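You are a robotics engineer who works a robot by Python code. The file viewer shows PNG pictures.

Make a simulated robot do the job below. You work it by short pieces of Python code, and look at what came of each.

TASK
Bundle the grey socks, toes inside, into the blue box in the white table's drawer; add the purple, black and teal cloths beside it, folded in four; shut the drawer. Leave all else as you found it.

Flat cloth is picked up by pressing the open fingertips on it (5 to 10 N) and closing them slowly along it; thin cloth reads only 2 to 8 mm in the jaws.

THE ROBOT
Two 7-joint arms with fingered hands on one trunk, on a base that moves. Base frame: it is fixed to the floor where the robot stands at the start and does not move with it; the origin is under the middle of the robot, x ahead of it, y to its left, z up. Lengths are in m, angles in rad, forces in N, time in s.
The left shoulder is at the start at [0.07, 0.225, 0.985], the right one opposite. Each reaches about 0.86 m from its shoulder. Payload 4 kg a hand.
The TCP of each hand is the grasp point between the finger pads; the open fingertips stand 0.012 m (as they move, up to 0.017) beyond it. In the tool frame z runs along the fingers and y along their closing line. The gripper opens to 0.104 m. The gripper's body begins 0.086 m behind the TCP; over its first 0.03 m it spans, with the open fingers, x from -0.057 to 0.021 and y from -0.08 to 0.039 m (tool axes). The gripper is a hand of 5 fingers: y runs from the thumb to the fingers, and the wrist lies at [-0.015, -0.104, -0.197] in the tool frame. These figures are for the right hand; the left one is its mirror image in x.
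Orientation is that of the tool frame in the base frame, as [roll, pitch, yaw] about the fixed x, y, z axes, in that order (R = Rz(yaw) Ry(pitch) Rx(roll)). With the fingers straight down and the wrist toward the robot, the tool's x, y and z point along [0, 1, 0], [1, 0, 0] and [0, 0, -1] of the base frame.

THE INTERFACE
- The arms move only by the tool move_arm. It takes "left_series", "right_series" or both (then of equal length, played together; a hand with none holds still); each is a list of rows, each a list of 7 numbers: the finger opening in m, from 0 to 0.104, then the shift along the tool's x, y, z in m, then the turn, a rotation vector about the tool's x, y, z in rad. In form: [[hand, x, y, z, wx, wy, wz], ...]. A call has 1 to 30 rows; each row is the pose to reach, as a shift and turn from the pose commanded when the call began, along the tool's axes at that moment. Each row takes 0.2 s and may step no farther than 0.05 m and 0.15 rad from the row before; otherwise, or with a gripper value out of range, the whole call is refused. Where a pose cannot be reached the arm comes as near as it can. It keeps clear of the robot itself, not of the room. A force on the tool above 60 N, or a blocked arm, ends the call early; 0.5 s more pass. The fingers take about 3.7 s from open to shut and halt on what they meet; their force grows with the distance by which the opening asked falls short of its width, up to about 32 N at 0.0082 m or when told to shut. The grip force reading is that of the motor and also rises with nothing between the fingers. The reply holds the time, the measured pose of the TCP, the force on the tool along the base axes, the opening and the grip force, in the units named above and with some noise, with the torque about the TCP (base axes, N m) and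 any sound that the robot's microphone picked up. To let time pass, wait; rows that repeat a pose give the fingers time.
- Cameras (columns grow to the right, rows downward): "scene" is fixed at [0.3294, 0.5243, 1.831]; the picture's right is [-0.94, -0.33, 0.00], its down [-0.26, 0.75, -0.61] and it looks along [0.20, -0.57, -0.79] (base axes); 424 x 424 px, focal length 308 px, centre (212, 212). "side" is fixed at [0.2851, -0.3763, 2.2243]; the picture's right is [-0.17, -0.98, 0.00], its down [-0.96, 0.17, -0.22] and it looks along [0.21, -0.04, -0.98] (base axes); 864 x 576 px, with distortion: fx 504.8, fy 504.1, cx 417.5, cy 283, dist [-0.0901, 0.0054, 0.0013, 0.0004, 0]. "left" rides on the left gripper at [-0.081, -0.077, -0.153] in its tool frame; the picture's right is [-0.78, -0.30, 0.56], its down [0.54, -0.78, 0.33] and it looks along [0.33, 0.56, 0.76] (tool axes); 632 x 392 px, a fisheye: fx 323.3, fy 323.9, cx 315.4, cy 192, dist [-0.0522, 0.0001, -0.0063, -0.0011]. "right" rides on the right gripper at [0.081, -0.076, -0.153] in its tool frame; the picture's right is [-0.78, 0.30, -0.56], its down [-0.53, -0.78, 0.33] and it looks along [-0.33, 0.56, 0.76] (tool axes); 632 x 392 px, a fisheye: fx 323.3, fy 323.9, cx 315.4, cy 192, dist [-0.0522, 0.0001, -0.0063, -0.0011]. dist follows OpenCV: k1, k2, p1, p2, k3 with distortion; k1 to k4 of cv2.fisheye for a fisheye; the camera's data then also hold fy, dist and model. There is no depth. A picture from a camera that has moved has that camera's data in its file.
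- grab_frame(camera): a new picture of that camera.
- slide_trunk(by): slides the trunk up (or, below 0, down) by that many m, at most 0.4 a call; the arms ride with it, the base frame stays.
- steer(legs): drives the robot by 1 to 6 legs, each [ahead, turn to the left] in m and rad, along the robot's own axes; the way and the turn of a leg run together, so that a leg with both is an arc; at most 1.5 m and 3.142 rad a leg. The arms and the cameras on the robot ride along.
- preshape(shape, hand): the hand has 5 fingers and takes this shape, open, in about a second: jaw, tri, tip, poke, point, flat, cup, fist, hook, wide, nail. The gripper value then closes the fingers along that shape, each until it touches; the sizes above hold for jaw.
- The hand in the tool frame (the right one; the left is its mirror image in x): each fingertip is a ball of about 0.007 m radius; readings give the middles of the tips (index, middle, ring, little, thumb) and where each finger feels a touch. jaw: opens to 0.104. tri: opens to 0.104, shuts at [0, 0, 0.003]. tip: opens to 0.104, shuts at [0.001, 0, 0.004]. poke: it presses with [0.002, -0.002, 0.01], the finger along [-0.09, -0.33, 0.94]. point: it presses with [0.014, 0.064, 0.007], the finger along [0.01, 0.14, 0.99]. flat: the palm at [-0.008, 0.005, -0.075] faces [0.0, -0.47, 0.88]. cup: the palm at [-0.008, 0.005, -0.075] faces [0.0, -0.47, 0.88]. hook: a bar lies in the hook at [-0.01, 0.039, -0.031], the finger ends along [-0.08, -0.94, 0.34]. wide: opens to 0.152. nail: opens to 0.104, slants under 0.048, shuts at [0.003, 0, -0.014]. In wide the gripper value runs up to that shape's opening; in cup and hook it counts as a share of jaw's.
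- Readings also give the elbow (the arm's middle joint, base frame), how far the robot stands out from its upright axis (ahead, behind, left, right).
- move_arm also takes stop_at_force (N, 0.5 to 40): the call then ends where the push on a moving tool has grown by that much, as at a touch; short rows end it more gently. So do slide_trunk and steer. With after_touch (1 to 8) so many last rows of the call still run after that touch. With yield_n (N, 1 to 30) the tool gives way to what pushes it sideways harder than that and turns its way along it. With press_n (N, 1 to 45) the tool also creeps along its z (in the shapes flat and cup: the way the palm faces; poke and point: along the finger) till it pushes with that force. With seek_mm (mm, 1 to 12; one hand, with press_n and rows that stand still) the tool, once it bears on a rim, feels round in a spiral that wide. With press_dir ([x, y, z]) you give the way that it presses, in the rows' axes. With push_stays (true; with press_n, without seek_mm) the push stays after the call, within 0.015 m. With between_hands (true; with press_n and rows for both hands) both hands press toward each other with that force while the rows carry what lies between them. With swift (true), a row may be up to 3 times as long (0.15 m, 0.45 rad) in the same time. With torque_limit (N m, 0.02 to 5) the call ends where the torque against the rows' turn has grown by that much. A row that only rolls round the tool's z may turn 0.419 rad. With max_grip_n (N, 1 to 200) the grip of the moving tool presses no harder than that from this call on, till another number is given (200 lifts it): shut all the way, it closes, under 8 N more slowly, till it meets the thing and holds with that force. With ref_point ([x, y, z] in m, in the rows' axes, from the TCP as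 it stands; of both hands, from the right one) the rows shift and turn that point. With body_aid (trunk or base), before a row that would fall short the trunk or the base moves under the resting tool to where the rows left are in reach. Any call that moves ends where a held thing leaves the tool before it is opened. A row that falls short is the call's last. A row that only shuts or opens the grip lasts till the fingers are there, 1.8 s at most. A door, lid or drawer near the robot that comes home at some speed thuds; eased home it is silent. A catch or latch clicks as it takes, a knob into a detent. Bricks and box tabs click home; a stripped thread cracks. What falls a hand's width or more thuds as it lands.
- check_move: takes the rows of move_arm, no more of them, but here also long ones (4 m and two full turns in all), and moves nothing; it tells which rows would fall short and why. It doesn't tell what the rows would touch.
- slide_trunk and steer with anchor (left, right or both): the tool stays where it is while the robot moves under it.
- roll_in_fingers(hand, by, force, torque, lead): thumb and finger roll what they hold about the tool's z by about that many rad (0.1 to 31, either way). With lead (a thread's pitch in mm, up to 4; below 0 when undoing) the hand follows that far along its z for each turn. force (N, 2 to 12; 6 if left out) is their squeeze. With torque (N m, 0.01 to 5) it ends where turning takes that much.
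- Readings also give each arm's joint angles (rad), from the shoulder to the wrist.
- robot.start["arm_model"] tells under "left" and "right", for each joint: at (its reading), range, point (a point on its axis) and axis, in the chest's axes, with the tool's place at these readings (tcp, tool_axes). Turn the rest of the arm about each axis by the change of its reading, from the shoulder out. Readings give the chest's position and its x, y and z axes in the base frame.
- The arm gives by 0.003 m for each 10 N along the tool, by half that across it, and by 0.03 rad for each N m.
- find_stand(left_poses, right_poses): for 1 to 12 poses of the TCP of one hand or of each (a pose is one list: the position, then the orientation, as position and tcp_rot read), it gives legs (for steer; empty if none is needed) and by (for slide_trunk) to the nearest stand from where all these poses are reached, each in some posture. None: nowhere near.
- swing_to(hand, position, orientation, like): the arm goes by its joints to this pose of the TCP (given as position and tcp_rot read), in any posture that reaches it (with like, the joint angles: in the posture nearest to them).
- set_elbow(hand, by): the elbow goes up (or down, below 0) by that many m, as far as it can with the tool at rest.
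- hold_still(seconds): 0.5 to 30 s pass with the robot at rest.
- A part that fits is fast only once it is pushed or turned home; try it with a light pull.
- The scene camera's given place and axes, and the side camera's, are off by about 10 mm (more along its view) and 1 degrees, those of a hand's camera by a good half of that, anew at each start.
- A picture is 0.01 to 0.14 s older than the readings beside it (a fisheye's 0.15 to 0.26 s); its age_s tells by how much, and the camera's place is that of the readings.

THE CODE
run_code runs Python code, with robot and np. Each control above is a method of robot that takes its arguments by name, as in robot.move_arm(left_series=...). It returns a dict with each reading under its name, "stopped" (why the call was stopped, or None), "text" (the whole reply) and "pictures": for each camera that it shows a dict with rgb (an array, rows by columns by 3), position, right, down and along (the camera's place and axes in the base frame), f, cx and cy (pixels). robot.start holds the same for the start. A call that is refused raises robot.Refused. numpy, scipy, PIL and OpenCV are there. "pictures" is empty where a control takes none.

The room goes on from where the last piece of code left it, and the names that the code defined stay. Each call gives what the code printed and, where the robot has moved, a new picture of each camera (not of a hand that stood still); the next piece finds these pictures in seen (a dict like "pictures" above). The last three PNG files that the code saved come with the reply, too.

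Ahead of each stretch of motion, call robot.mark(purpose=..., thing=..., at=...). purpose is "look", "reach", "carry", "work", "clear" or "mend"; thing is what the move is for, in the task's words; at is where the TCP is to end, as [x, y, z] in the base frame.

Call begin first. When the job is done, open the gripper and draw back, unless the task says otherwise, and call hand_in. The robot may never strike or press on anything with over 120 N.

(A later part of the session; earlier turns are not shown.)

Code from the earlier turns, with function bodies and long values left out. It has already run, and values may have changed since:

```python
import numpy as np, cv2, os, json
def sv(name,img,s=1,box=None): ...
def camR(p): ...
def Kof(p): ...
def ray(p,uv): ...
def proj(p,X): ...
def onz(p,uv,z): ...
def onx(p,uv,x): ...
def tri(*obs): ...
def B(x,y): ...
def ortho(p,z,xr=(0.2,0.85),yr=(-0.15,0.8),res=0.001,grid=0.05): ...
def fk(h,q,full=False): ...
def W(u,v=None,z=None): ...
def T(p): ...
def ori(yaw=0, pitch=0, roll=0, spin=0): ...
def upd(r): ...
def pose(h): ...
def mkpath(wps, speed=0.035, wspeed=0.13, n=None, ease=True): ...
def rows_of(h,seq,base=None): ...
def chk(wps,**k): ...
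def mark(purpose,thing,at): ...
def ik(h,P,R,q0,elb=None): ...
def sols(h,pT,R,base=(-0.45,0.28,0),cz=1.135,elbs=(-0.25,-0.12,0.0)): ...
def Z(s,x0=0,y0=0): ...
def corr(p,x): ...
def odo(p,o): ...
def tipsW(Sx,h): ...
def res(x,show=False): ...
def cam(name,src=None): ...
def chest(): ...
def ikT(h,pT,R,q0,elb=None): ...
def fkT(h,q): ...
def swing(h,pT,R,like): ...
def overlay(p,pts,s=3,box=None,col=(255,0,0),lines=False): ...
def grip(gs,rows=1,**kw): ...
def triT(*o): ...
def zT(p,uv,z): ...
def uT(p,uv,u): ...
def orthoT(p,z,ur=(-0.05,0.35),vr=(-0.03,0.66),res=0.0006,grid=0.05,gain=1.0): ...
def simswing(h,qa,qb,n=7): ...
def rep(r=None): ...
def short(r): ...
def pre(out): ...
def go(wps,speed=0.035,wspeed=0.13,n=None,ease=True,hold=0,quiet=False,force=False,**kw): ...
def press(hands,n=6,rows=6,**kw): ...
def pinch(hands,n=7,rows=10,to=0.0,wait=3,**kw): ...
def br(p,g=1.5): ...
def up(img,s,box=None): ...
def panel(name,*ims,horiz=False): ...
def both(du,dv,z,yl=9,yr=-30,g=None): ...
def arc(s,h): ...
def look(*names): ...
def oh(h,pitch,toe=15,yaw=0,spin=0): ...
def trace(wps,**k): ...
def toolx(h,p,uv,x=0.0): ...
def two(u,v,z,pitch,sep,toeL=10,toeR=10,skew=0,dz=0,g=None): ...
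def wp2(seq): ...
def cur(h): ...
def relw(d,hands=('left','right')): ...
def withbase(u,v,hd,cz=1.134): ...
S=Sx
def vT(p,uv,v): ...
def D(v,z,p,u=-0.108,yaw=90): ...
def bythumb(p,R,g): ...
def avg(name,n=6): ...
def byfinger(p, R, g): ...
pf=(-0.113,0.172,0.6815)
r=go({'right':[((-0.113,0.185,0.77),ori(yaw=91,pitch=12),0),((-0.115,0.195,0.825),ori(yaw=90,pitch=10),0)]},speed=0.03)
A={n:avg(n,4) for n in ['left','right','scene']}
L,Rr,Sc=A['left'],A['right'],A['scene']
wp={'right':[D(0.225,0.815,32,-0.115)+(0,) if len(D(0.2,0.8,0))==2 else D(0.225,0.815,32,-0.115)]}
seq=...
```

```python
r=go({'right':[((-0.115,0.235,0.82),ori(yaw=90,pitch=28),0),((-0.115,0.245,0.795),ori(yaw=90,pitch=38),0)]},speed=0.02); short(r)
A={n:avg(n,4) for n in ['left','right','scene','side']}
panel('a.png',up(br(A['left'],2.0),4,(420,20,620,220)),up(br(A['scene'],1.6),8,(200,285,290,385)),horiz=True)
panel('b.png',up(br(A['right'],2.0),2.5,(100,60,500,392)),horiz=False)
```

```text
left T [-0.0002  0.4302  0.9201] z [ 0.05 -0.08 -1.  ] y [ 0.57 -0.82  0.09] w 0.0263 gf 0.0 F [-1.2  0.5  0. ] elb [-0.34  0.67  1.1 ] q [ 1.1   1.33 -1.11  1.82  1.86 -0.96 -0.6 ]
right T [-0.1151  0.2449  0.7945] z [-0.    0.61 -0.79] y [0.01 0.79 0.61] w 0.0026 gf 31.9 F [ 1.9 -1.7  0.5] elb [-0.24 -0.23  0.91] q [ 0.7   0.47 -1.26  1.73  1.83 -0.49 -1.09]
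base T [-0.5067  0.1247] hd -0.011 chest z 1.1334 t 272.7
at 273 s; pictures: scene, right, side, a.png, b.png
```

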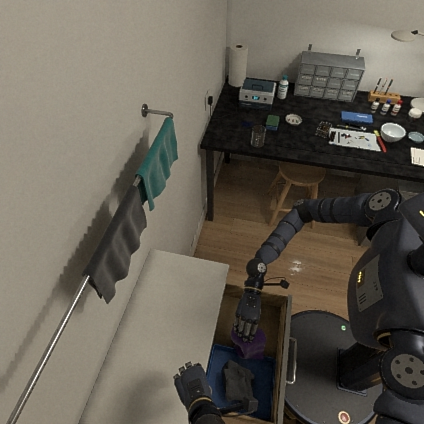

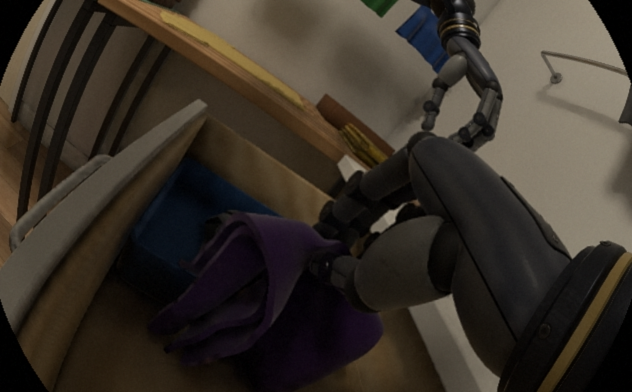

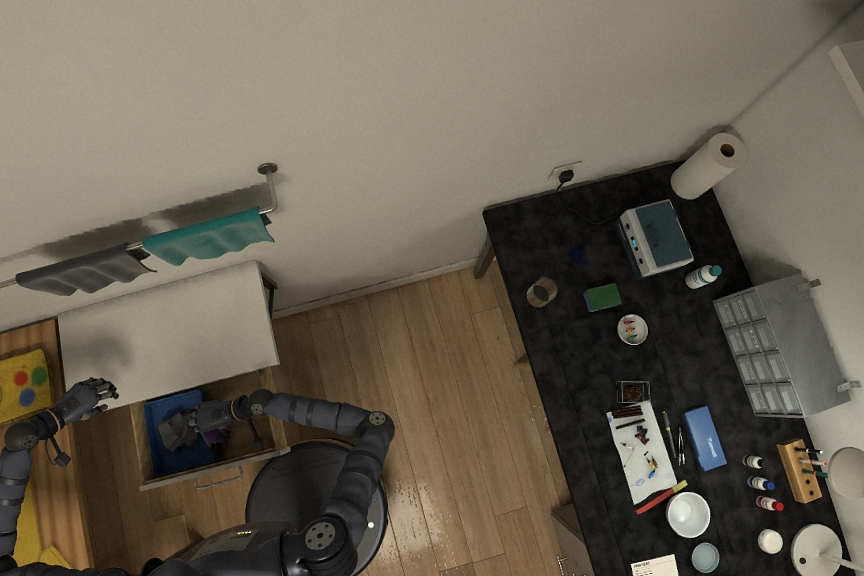

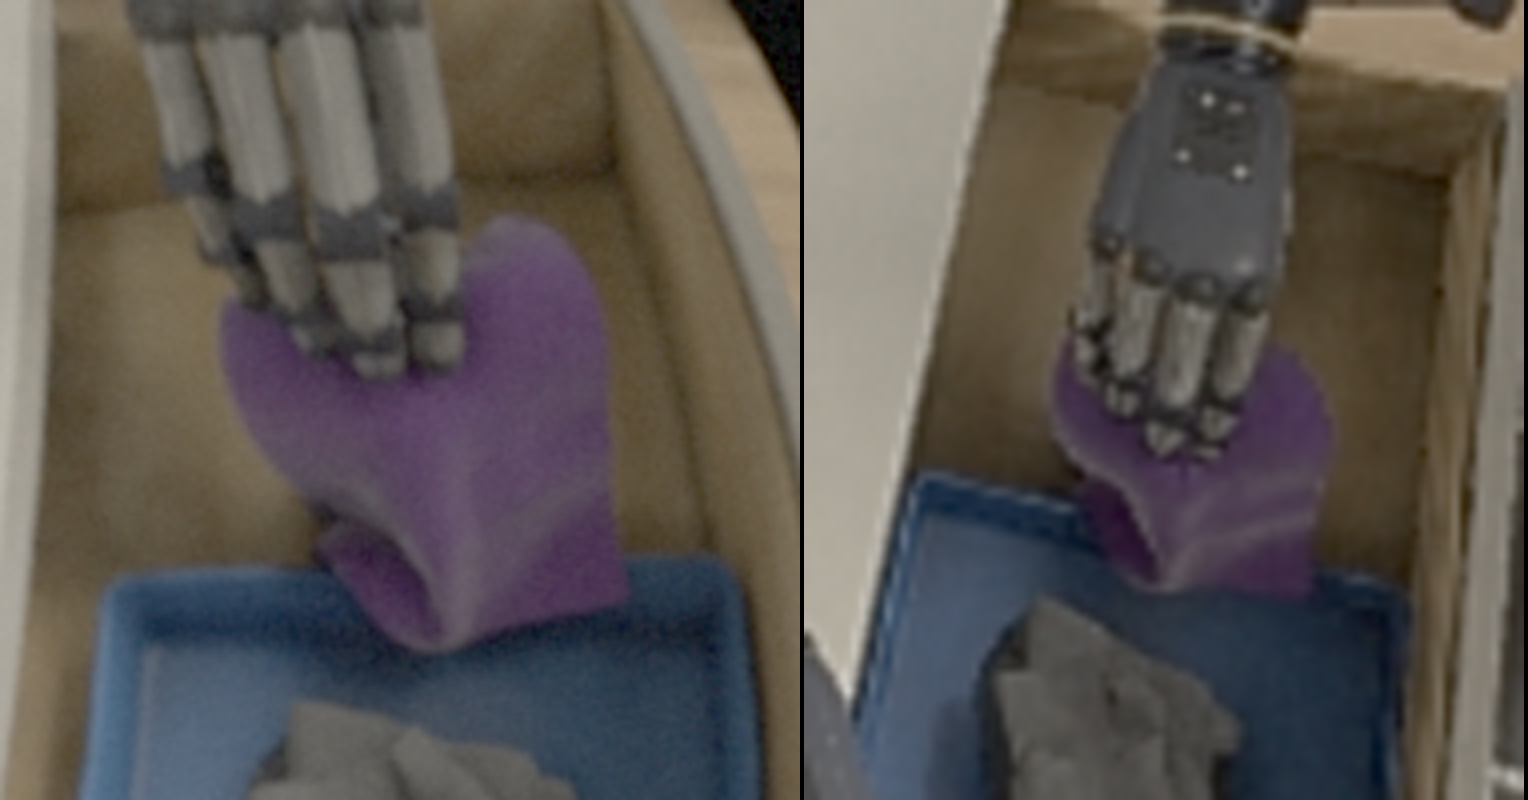

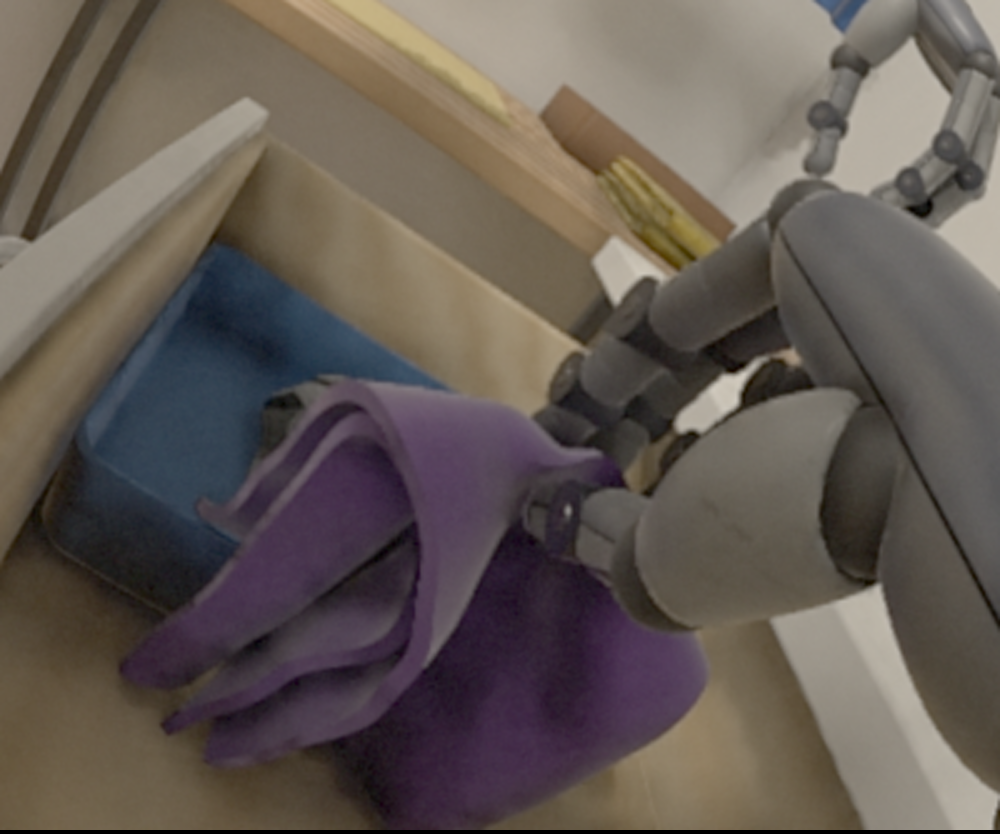

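```python
L,Rr,Sc=A['left'],A['right'],A['scene']
for z in (0.672,0.685,0.70): 
    print(z,zT(Rr,[(150,328),(167,351),(184,364),(180,262),(265,390)],z))
print('top near',triT((L,(420+628/4,20+597/4)),(Rr,(180,262))))
print('top far',triT((L,(420+440/4,20+648/4)),(Sc,(200+(1160-804)/8,285+590/8))))
panel('a.png',up(br(A['side'],1.6),10,(170,390,250,470)),up(br(A['right'],2.2),4,(130,190,330,392)),horiz=True)
```

```text
0.672 [[-0.1768  0.2366  0.672 ]
 [-0.16    0.2244  0.672 ]
 [-0.1457  0.2201  0.672 ]
 [-0.1718  0.3233  0.672 ]
 [-0.0778  0.2244  0.672 ]]
0.685 [[-0.1783  0.2269  0.685 ]
 [-0.1627  0.2155  0.685 ]
 [-0.1493  0.2115  0.685 ]
 [-0.1737  0.3078  0.685 ]
 [-0.0859  0.2156  0.685 ]]
0.7 [[-0.1801  0.2157  0.7   ]
 [-0.1657  0.2053  0.7   ]
 [-0.1535  0.2016  0.7   ]
 [-0.1758  0.2899  0.7   ]
 [-0.0953  0.2053  0.7   ]]
top near (array([-0.1788,  0.279 ,  0.7096]), [0.0017, 0.0017])
top far (array([-0.1169,  0.2917,  0.7043]), [0.0016, 0.0016])
at 273 s; pictures: a.png
```

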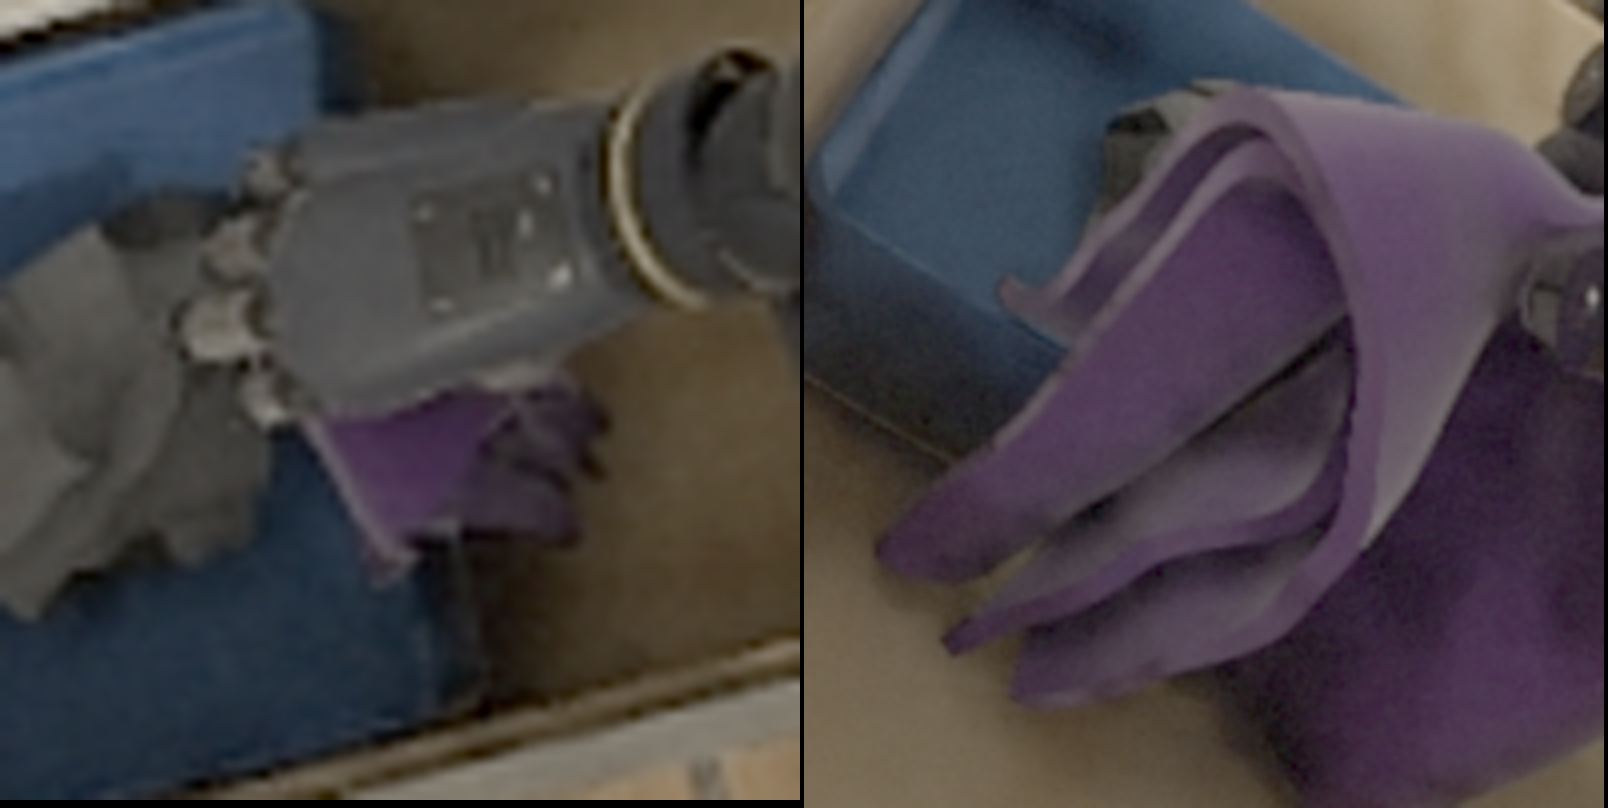

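```python
r=go({'right':[((-0.115,0.222,0.783),ori(yaw=90,pitch=36),0),((-0.115,0.19,0.775),ori(yaw=90,pitch=32),0),((-0.115,0.162,0.757),ori(yaw=90,pitch=26),0)]},speed=0.016); short(r)
A={n:avg(n,4) for n in ['left','right','scene','side']}
panel('a.png',up(br(A['left'],2.0),4,(420,0,620,200)),up(br(A['scene'],1.6),8,(200,275,290,375)),horiz=True)
panel('b.png',up(br(A['right'],2.0),2.5,(100,60,500,392)),horiz=False)
```

```text
left T [-0.0002  0.4301  0.92  ] z [ 0.05 -0.08 -1.  ] y [ 0.57 -0.82  0.09] w 0.0263 gf 0.1 F [-1.3  0.4 -0.1] elb [-0.34  0.67  1.1 ] q [ 1.11  1.33 -1.11  1.82  1.86 -0.96 -0.6 ]
right T [-0.1152  0.1627  0.7574] z [-0.    0.44 -0.9 ] y [-0.    0.9   0.44] w 0.003 gf 31.3 F [-0.5  0.  -0.1] elb [-0.25 -0.28  0.94] q [ 0.77  0.64 -1.34  1.8   1.74 -0.57 -0.98]
base T [-0.5067  0.1247] hd -0.011 chest z 1.1332 t 275.0
at 275 s; pictures: scene, right, side, a.png, b.png
```

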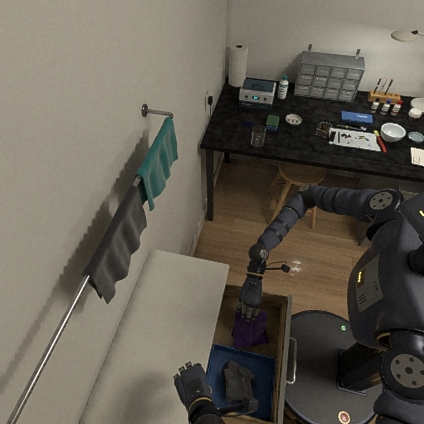

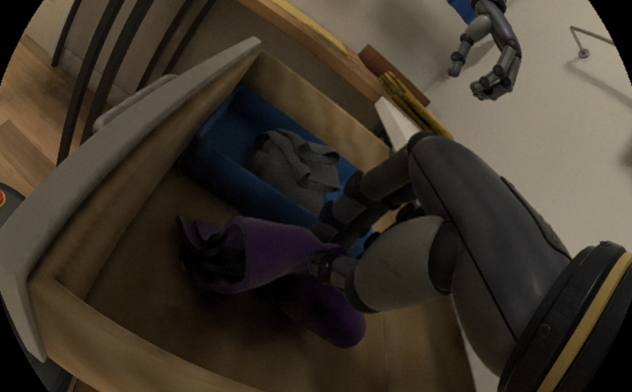

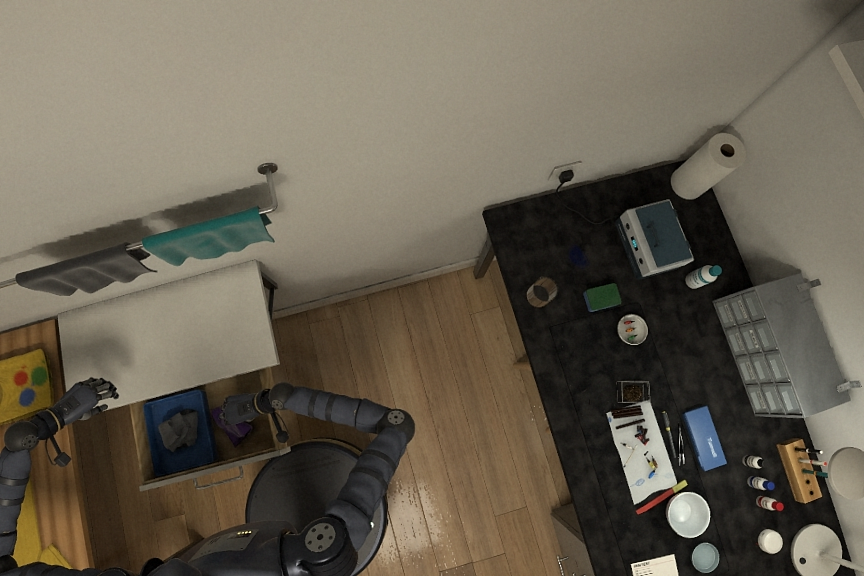

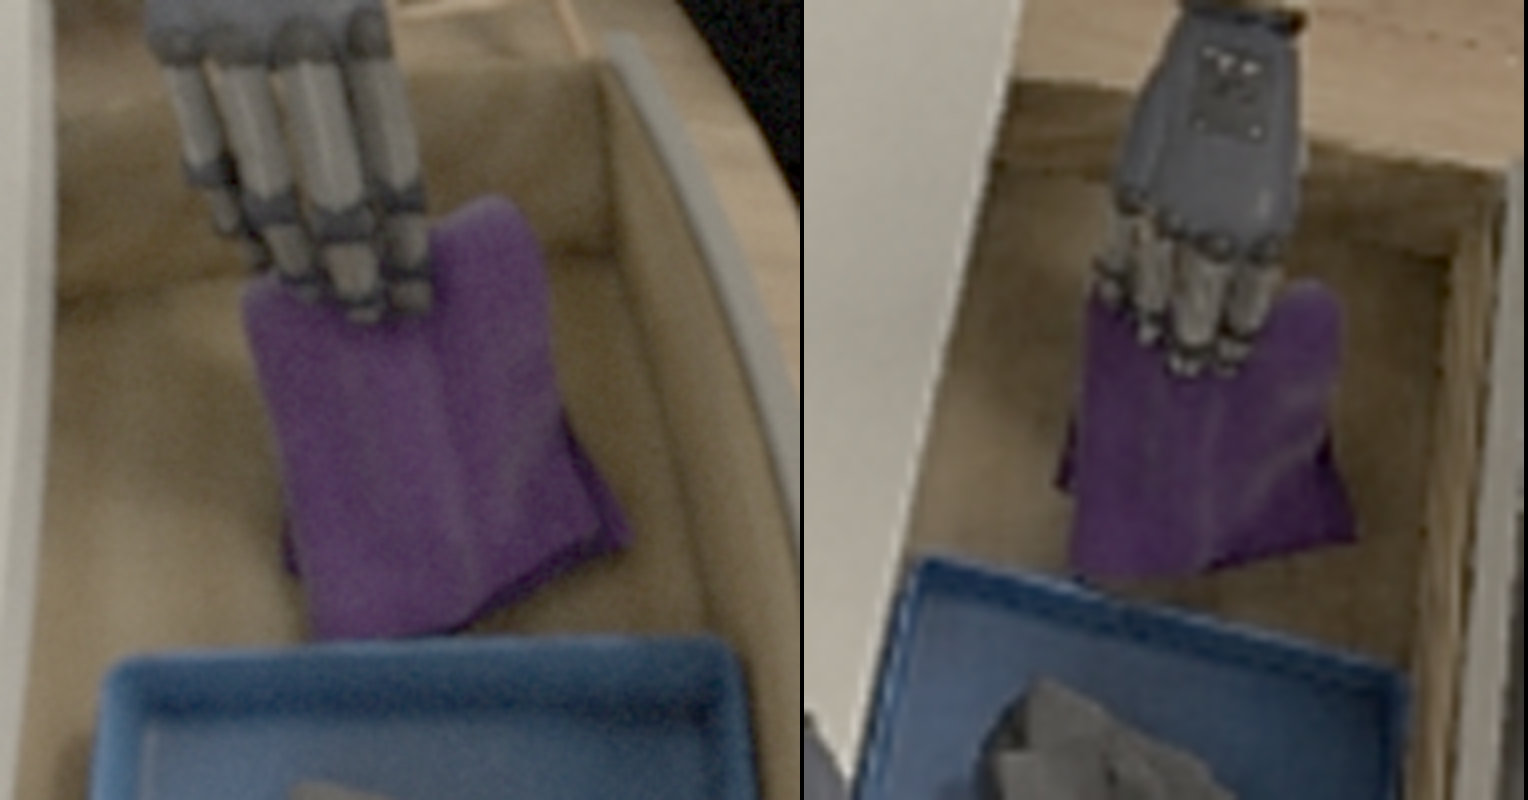

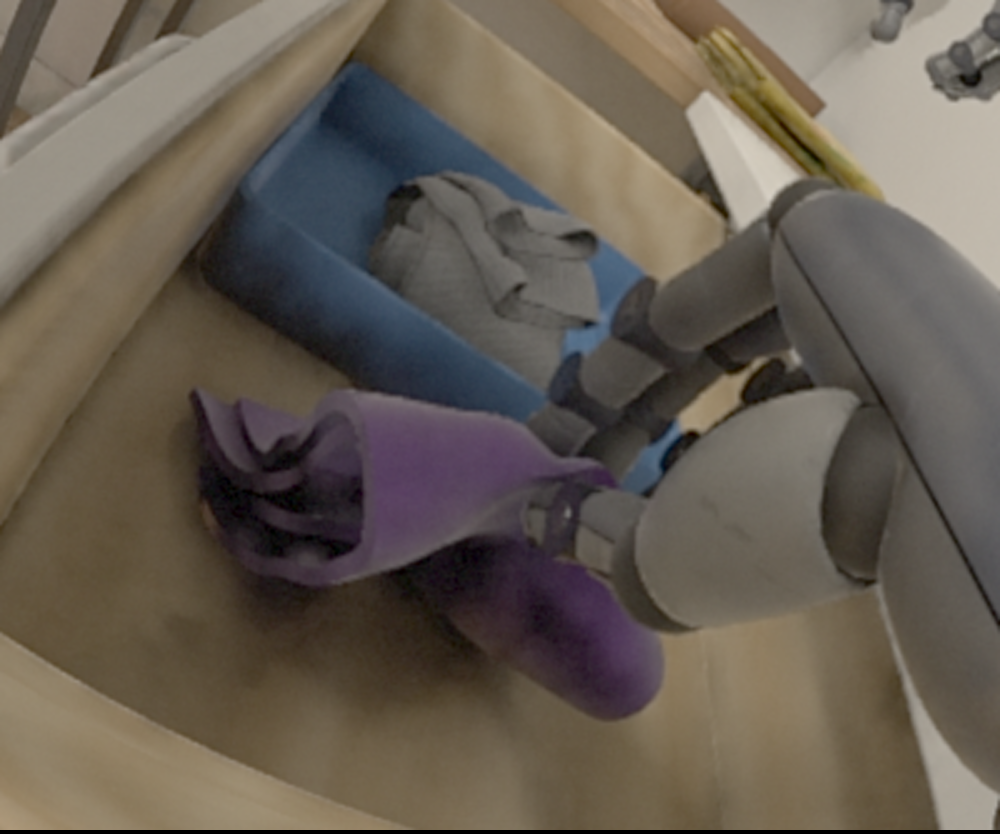

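```python
r=go({'right':[((-0.115,0.137,0.73),ori(yaw=89,pitch=14),0),((-0.115,0.122,0.705),ori(yaw=88,pitch=2),0),((-0.115,0.118,0.695),ori(yaw=88,pitch=-6),0)]},speed=0.014); short(r)
tp=[T(t) for t in tipsW(S,'right')]; pf=(tp[0]+tp[1])/2; print(pf)
mark('clear','purple cloth',(-0.11,0.15,0.79))
r=go({'right':[byfinger(pf,ori(yaw=88,pitch=-10),0.012),byfinger(pf+np.array([0,0,0.002]),ori(yaw=88,pitch=-15),0.026)]},n=5,quiet=True)
r=go({'right':[byfinger(pf+np.array([0,0.002,0.03]),ori(yaw=88,pitch=-13),0.028),((-0.11,0.135,0.785),ori(yaw=75,pitch=-3),0.028)]},speed=0.03); short(r)
A={n:avg(n,4) for n in ['left','right','scene','side']}
panel('a.png',up(br(A['left'],2.0),5,(440,10,600,170)),up(br(A['scene'],1.6),8,(200,275,290,375)),horiz=True)
panel('b.png',up(br(A['right'],2.0),2.5,(100,60,500,392)),horiz=False)
```

```text
left T [-0.0003  0.4302  0.9201] z [ 0.05 -0.08 -1.  ] y [ 0.57 -0.82  0.09] w 0.0263 gf 0.0 F [-1.3  0.3 -0.5] elb [-0.34  0.67  1.1 ] q [ 1.1   1.33 -1.11  1.82  1.86 -0.96 -0.6 ]
right T [-0.1144  0.1179  0.696 ] z [-0.   -0.1  -0.99] y [ 0.04  0.99 -0.1 ] w 0.0033 gf 31.9 F [-0.8  0.4  2.8] elb [-0.2  -0.25  0.97] q [ 0.98  0.53 -1.58  1.79  1.16 -0.87 -0.3 ]
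base T [-0.5067  0.1247] hd -0.011 chest z 1.1336 t 277.1
[-0.1111  0.1275  0.6905]
left T [-0.0003  0.4301  0.9201] z [ 0.05 -0.08 -1.  ] y [ 0.57 -0.82  0.09] w 0.0263 gf 0.2 F [-1.3  0.5 -0.7] elb [-0.34  0.67  1.1 ] q [ 1.1   1.33 -1.11  1.82  1.86 -0.96 -0.6 ]
right T [-0.1099  0.1344  0.7856] z [-0.01 -0.05 -1.  ] y [ 0.27  0.96 -0.05] w 0.0296 gf 0.1 F [-1.  -0.9 -1. ] elb [-0.19 -0.26  0.99] q [ 1.05  0.56 -1.47  2.    1.04 -0.99  0.11]
base T [-0.5067  0.1247] hd -0.011 chest z 1.1338 t 280.0
at 280 s; pictures: scene, right, side, a.png, b.png
```

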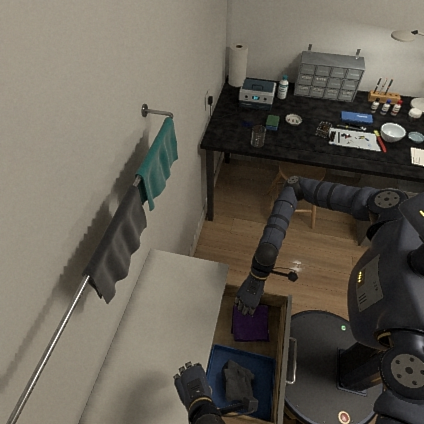

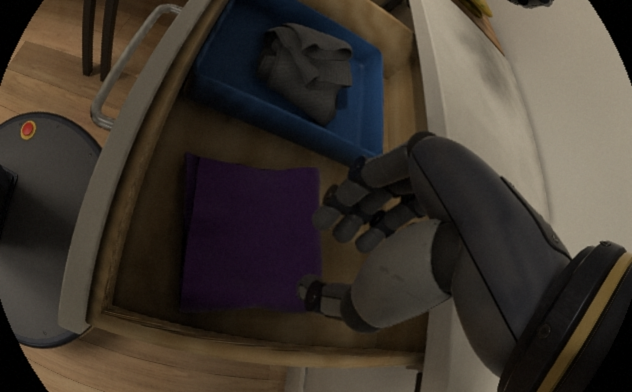

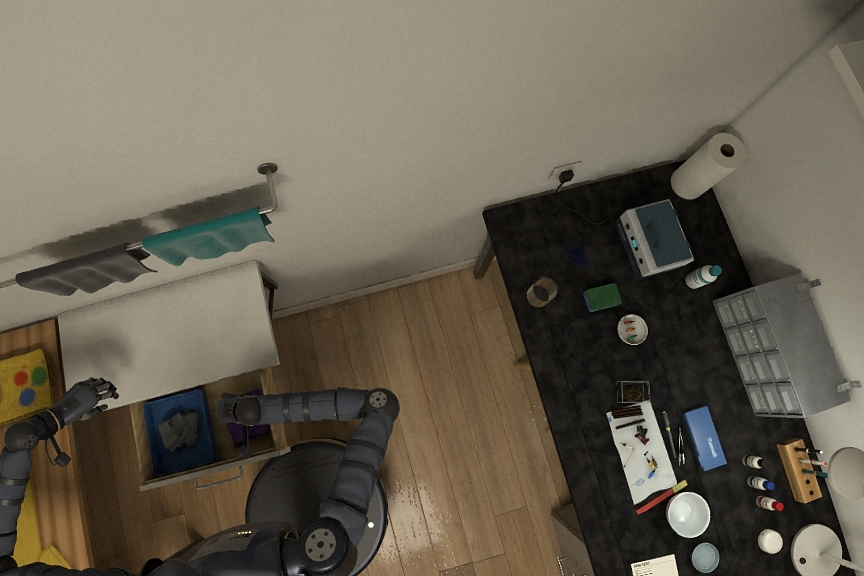

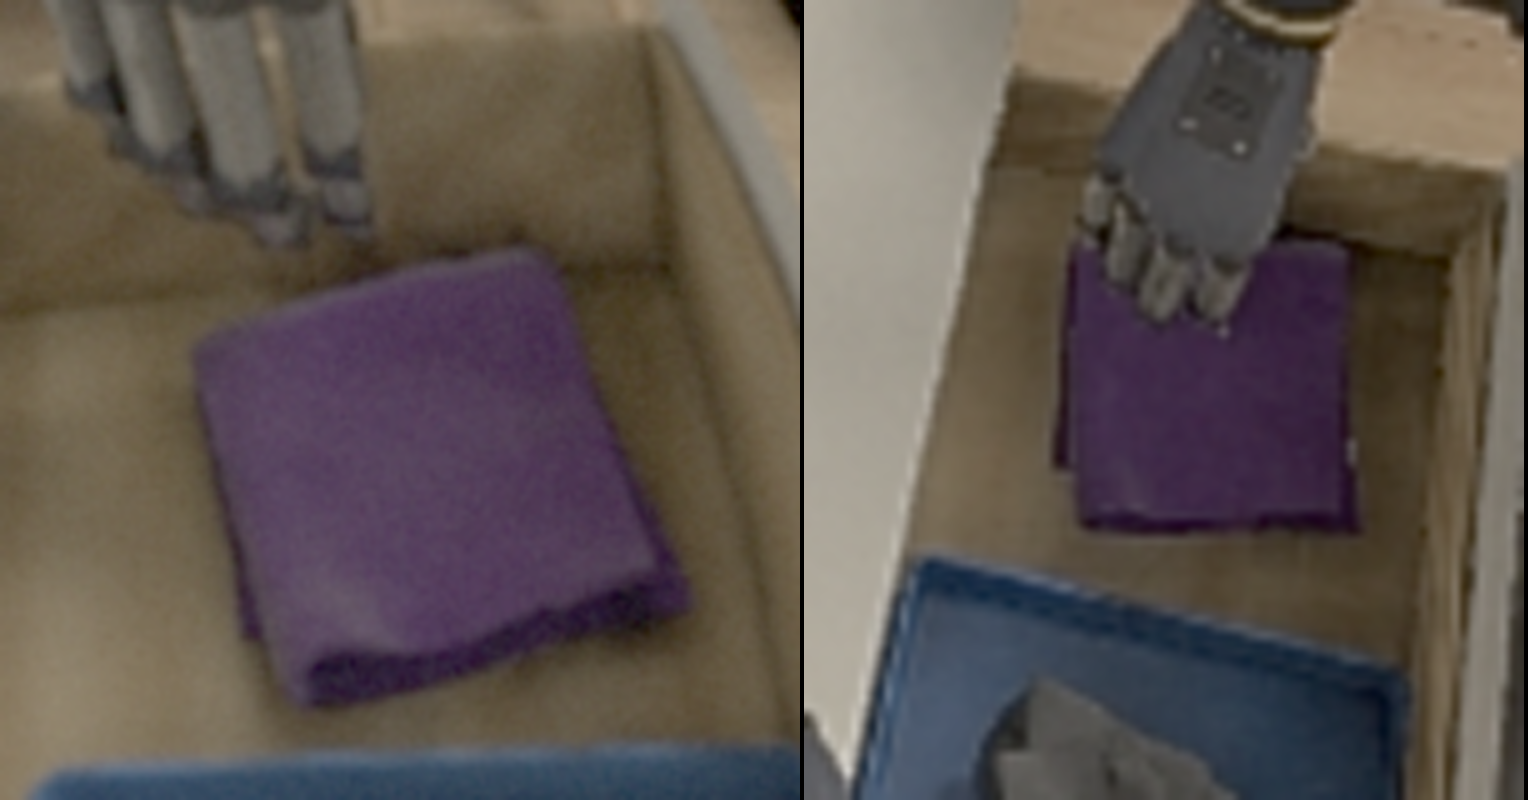

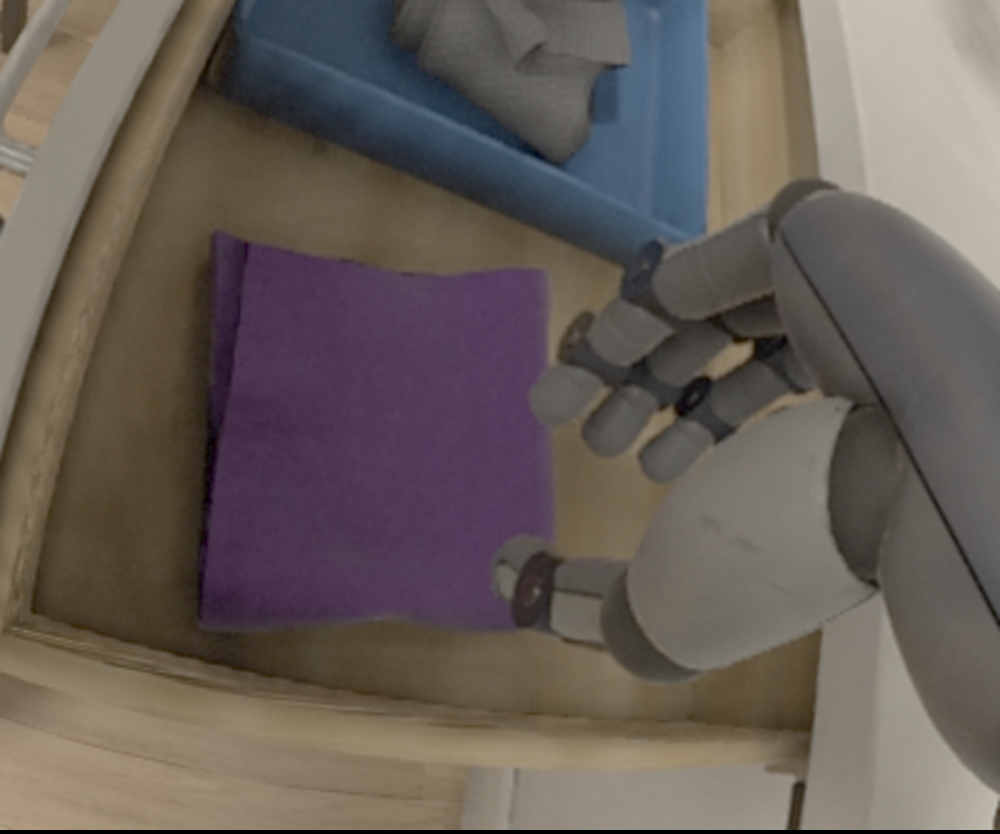

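```python
L,Rr,Sc=A['left'],A['right'],A['scene']
print('bottom far',zT(L,[(488.6,137)],0.672))
print('top far',triT((L,(500,149)),(Rr,(100+545/2.5,60+270/2.5))))
print('inner near',triT((L,(440+690/5,10+607/5)),(Rr,(100+215/2.5,60+232/2.5))))
print('top near',triT((L,(440+655/5,10+572/5)),(Rr,(100+247/2.5,60+243/2.5))))
print('fold near',triT((L,(440+537/5,10+252/5)),(Rr,(100+200/2.5,60+622/2.5))))
print('fold far',zT(L,[(440+195/5,10+345/5)],0.685))
im=orthoT(L,0.678,ur=(-0.25,0.02),vr=(0.04,0.29),res=0.0004,gain=2.0)
im2=orthoT(Rr,0.682,ur=(-0.25,0.02),vr=(0.04,0.29),res=0.0004,gain=2.0)
panel('a.png',im,im2,horiz=True)
```

```text
bottom far [[-0.0562  0.2065  0.672 ]]
top far (array([-0.0728,  0.2409,  0.6987]), [0.0033, 0.0033])
inner near (array([-0.1944,  0.213 ,  0.6881]), [0.0008, 0.0008])
top near (array([-0.1833,  0.2085,  0.6978]), [0.0008, 0.0008])
fold near (array([-0.1707,  0.0871,  0.6953]), [0.0006, 0.0006])
fold far [[-0.0479  0.1064  0.685 ]]
code21:12: RuntimeWarning: invalid value encountered in sqrt
  if gain!=1: im=(255*(im/255.)**(1/gain)).astype(np.uint8)
at 280 s; pictures: a.png
```

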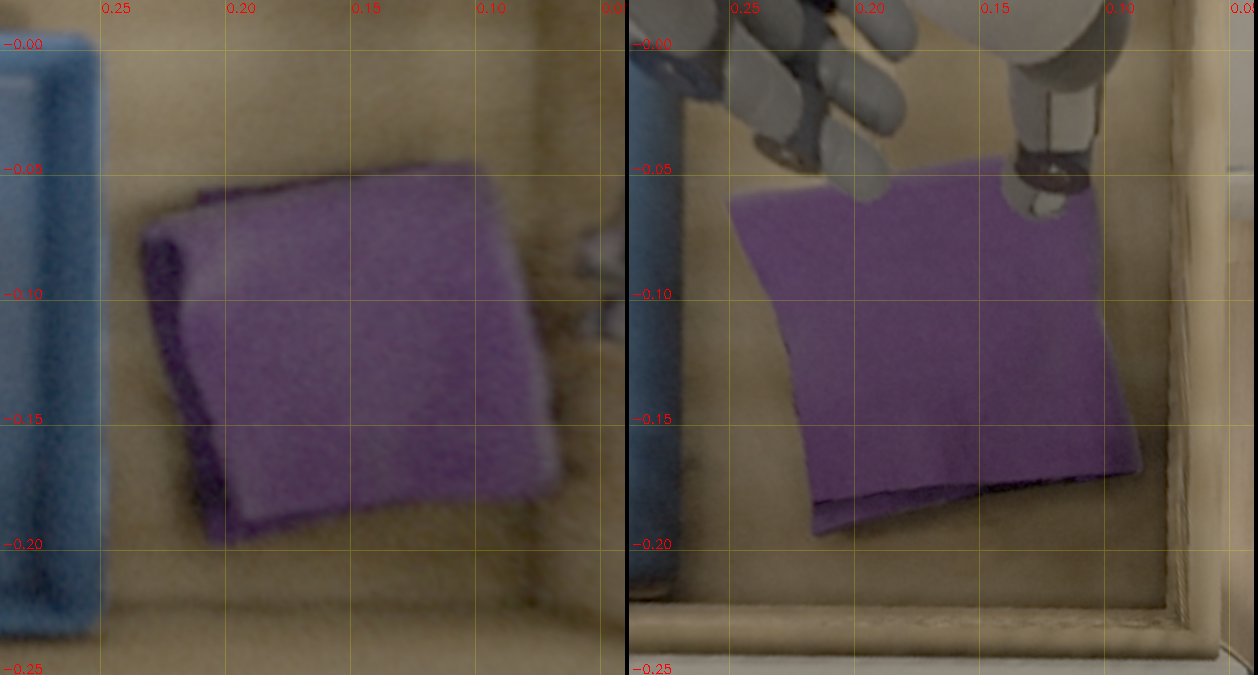

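```python
g0=0.034
wpK={'right':[((-0.085,0.13,0.865),oh('right',5,5,yaw=38),g0),((0.01,0.13,0.955),oh('right',42,12,yaw=3),g0),((0.11,0.14,1.04),oh('right',90,15),g0),((0.19,0.15,1.112),oh('right',125,16),g0)],
     'left':[((0.015,0.415,0.94),oh('left',15,4,yaw=-28),g0),((0.055,0.385,0.98),oh('left',48,7,yaw=-3),g0),((0.12,0.355,1.045),oh('left',90,7),g0),((0.19,0.335,1.112),oh('left',125,7),g0)]}
trace(wpK)
V=look('scene','side')
panel('a.png',up(br(avg('scene',4),1.3),4,(60,90,200,320)),up(br(avg('side',4),1.3),3,(0,150,300,320)),horiz=True)
```

```text
right 3 [-0.1   0.13  0.84] wr [-0.15  0.03  1.03] el [-0.2  -0.27  0.98] [ 1.    0.6  -1.32  2.17  0.78 -1.14  0.64] 0.0 0.0
right 7 [-0.06  0.13  0.9 ] wr [-0.19  0.03  1.05] el [-0.21 -0.27  0.96] [ 0.92  0.58 -1.23  2.3   0.35 -1.31  1.05] 0.0 0.0
right 11 [0.   0.13 0.95] wr [-0.19  0.06  1.03] el [-0.22 -0.24  0.93] [ 0.82  0.47 -1.22  2.25 -0.24 -1.38  1.29] 0.0 0.0
right 15 [0.06 0.13 1.  ] wr [-0.15  0.07  0.98] el [-0.22 -0.23  0.93] [ 0.81  0.46 -1.29  2.04 -0.83 -1.14  1.55] 0.0 0.0
right 19 [0.12 0.14 1.05] wr [-0.05  0.08  0.93] el [-0.19 -0.2   0.95] [ 0.94  0.37 -1.37  1.6  -1.47 -1.11  2.06] 0.0 0.0
right 23 [0.18 0.15 1.11] wr [0.08 0.08 0.92] el [-0.14 -0.12  1.  ] [ 1.14  0.1  -1.48  0.87 -1.86 -1.41  2.57] 0.0 0.0
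right 24 [0.19 0.15 1.11] wr [0.1  0.08 0.92] el [-0.14 -0.1   1.  ] [ 1.16  0.05 -1.49  0.76 -1.88 -1.46  2.63] 0.0 0.0
left 3 [0.01 0.42 0.93] wr [-0.09  0.52  1.1 ] el [-0.37  0.67  1.11] [ 1.08  1.41 -1.13  1.97  1.64 -0.71 -0.15] 0.0 0.0
left 7 [0.03 0.41 0.95] wr [-0.13  0.49  1.08] el [-0.38  0.68  1.11] [ 0.96  1.46 -1.11  2.15  0.86 -0.47  0.71] 0.0 0.0
left 11 [0.05 0.39 0.98] wr [-0.16  0.44  1.04] el [-0.37  0.67  1.07] [ 0.64  1.35 -0.92  2.26 -0.2  -0.69  1.62] 0.0 0.0
left 15 [0.08 0.37 1.01] wr [-0.13  0.41  0.98] el [-0.35  0.64  1.  ] [ 0.49  1.11 -0.84  2.12 -0.95 -0.8   1.96] 0.0 0.0
left 19 [0.13 0.35 1.05] wr [-0.05  0.39  0.93] el [-0.29  0.59  0.95] [ 0.6   0.85 -0.91  1.78 -1.62 -0.94  2.35] 0.0 0.0
left 23 [0.18 0.34 1.11] wr [0.08 0.38 0.91] el [-0.2   0.5   0.96] [ 0.89  0.55 -1.02  1.15 -2.07 -1.32  2.74] 0.0 0.0
left 24 [0.19 0.34 1.11] wr [0.09 0.37 0.92] el [-0.19  0.49  0.96] [ 0.92  0.51 -1.03  1.07 -2.1  -1.37  2.78] 0.0 0.0
at 280 s; pictures: a.png
```

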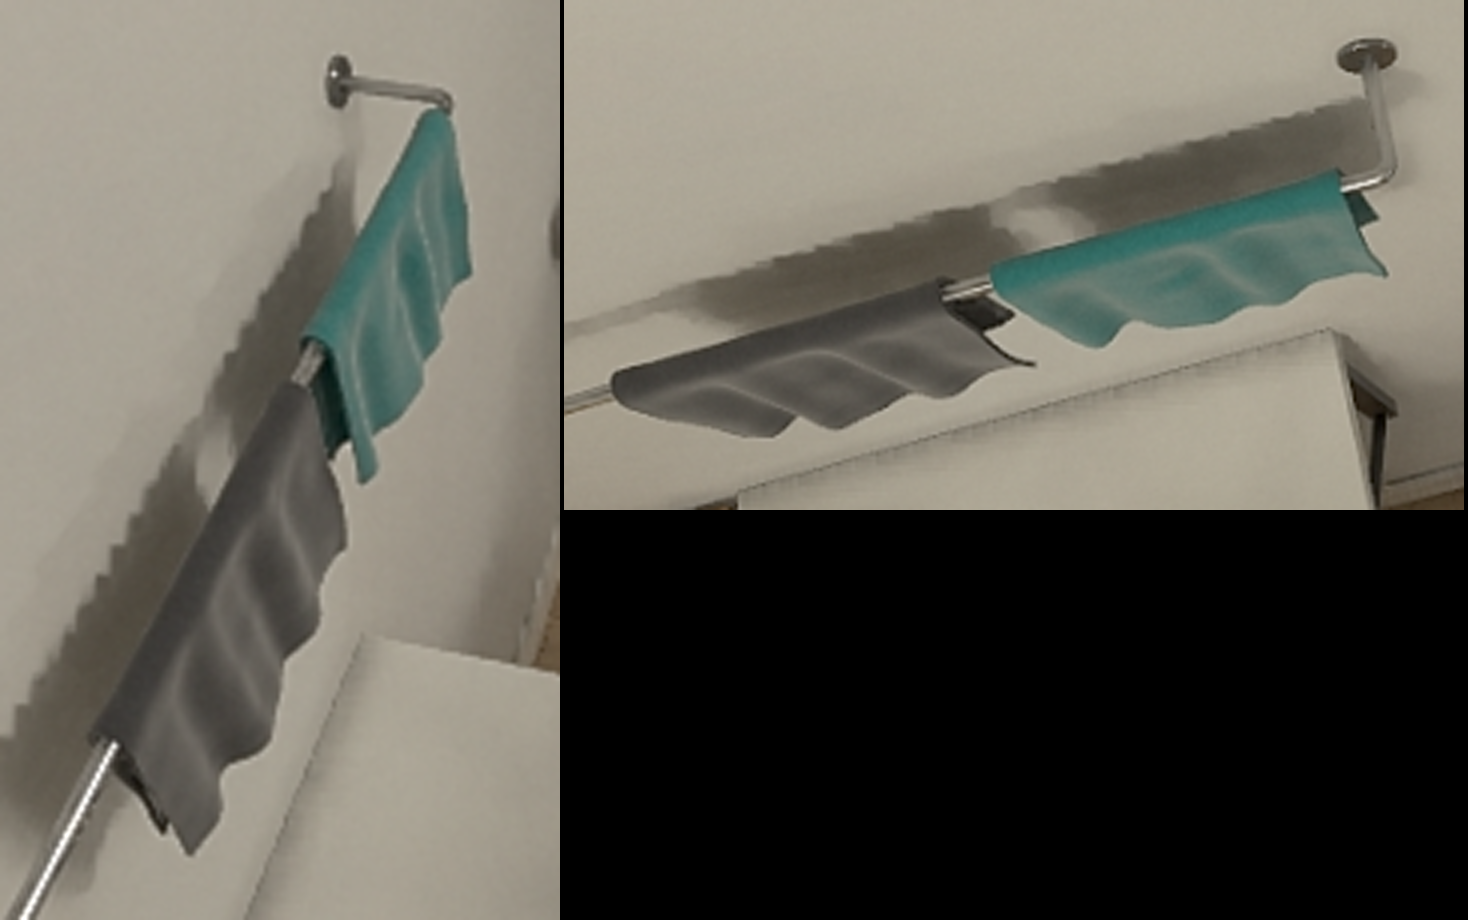

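```python
chk={h:wpK[h]+[((0.219,wpK[h][-1][0][1],1.183),wpK[h][-1][1],g0)] for h in wpK}
import io,contextlib
buf=io.StringIO()
with contextlib.redirect_stdout(buf): trace(chk)
print('\n'.join([l for l in buf.getvalue().split('\n') if '1.18' in l[:32]]))
mark('reach','black cloth',(0.217,0.15,1.18))
r=go(wpK,speed=0.04); short(r)
A={n:avg(n,3) for n in ['left','right','scene','side']}
panel('a.png',up(br(A['left'],1.5),1.6),up(br(A['right'],1.5),1.6),horiz=False)
```

```text
right 26 [0.22 0.15 1.18] wr [0.13 0.08 0.99] el [-0.13 -0.09  1.04] [ 1.28  0.02 -1.45  0.7  -1.84 -1.35  2.68] 0.0 0.0
left 26 [0.22 0.34 1.18] wr [0.12 0.37 0.99] el [-0.17  0.49  1.  ] [ 1.05  0.49 -1.01  1.03 -2.07 -1.24  2.8 ] 0.0 0.0
left T [0.1899 0.3348 1.1116] z [ 0.81 -0.13  0.57] y [-0.57 -0.    0.82] w 0.0333 gf 0.1 F [ 1.6 -2.1  2.1] elb [-0.19  0.49  0.96] q [ 0.92  0.51 -1.03  1.07 -2.1  -1.36  2.78]
right T [0.1906 0.1525 1.1115] z [0.79 0.28 0.55] y [-0.57 -0.01  0.82] w 0.0344 gf 0.1 F [-0.8 -0.3 -1.7] elb [-0.14 -0.1   1.  ] q [ 1.14  0.04 -1.43  0.76 -1.94 -1.43  2.64]
base T [-0.5067  0.1247] hd -0.011 chest z 1.1331 t 285.4
at 285 s; pictures: scene, right, left, side, a.png
```

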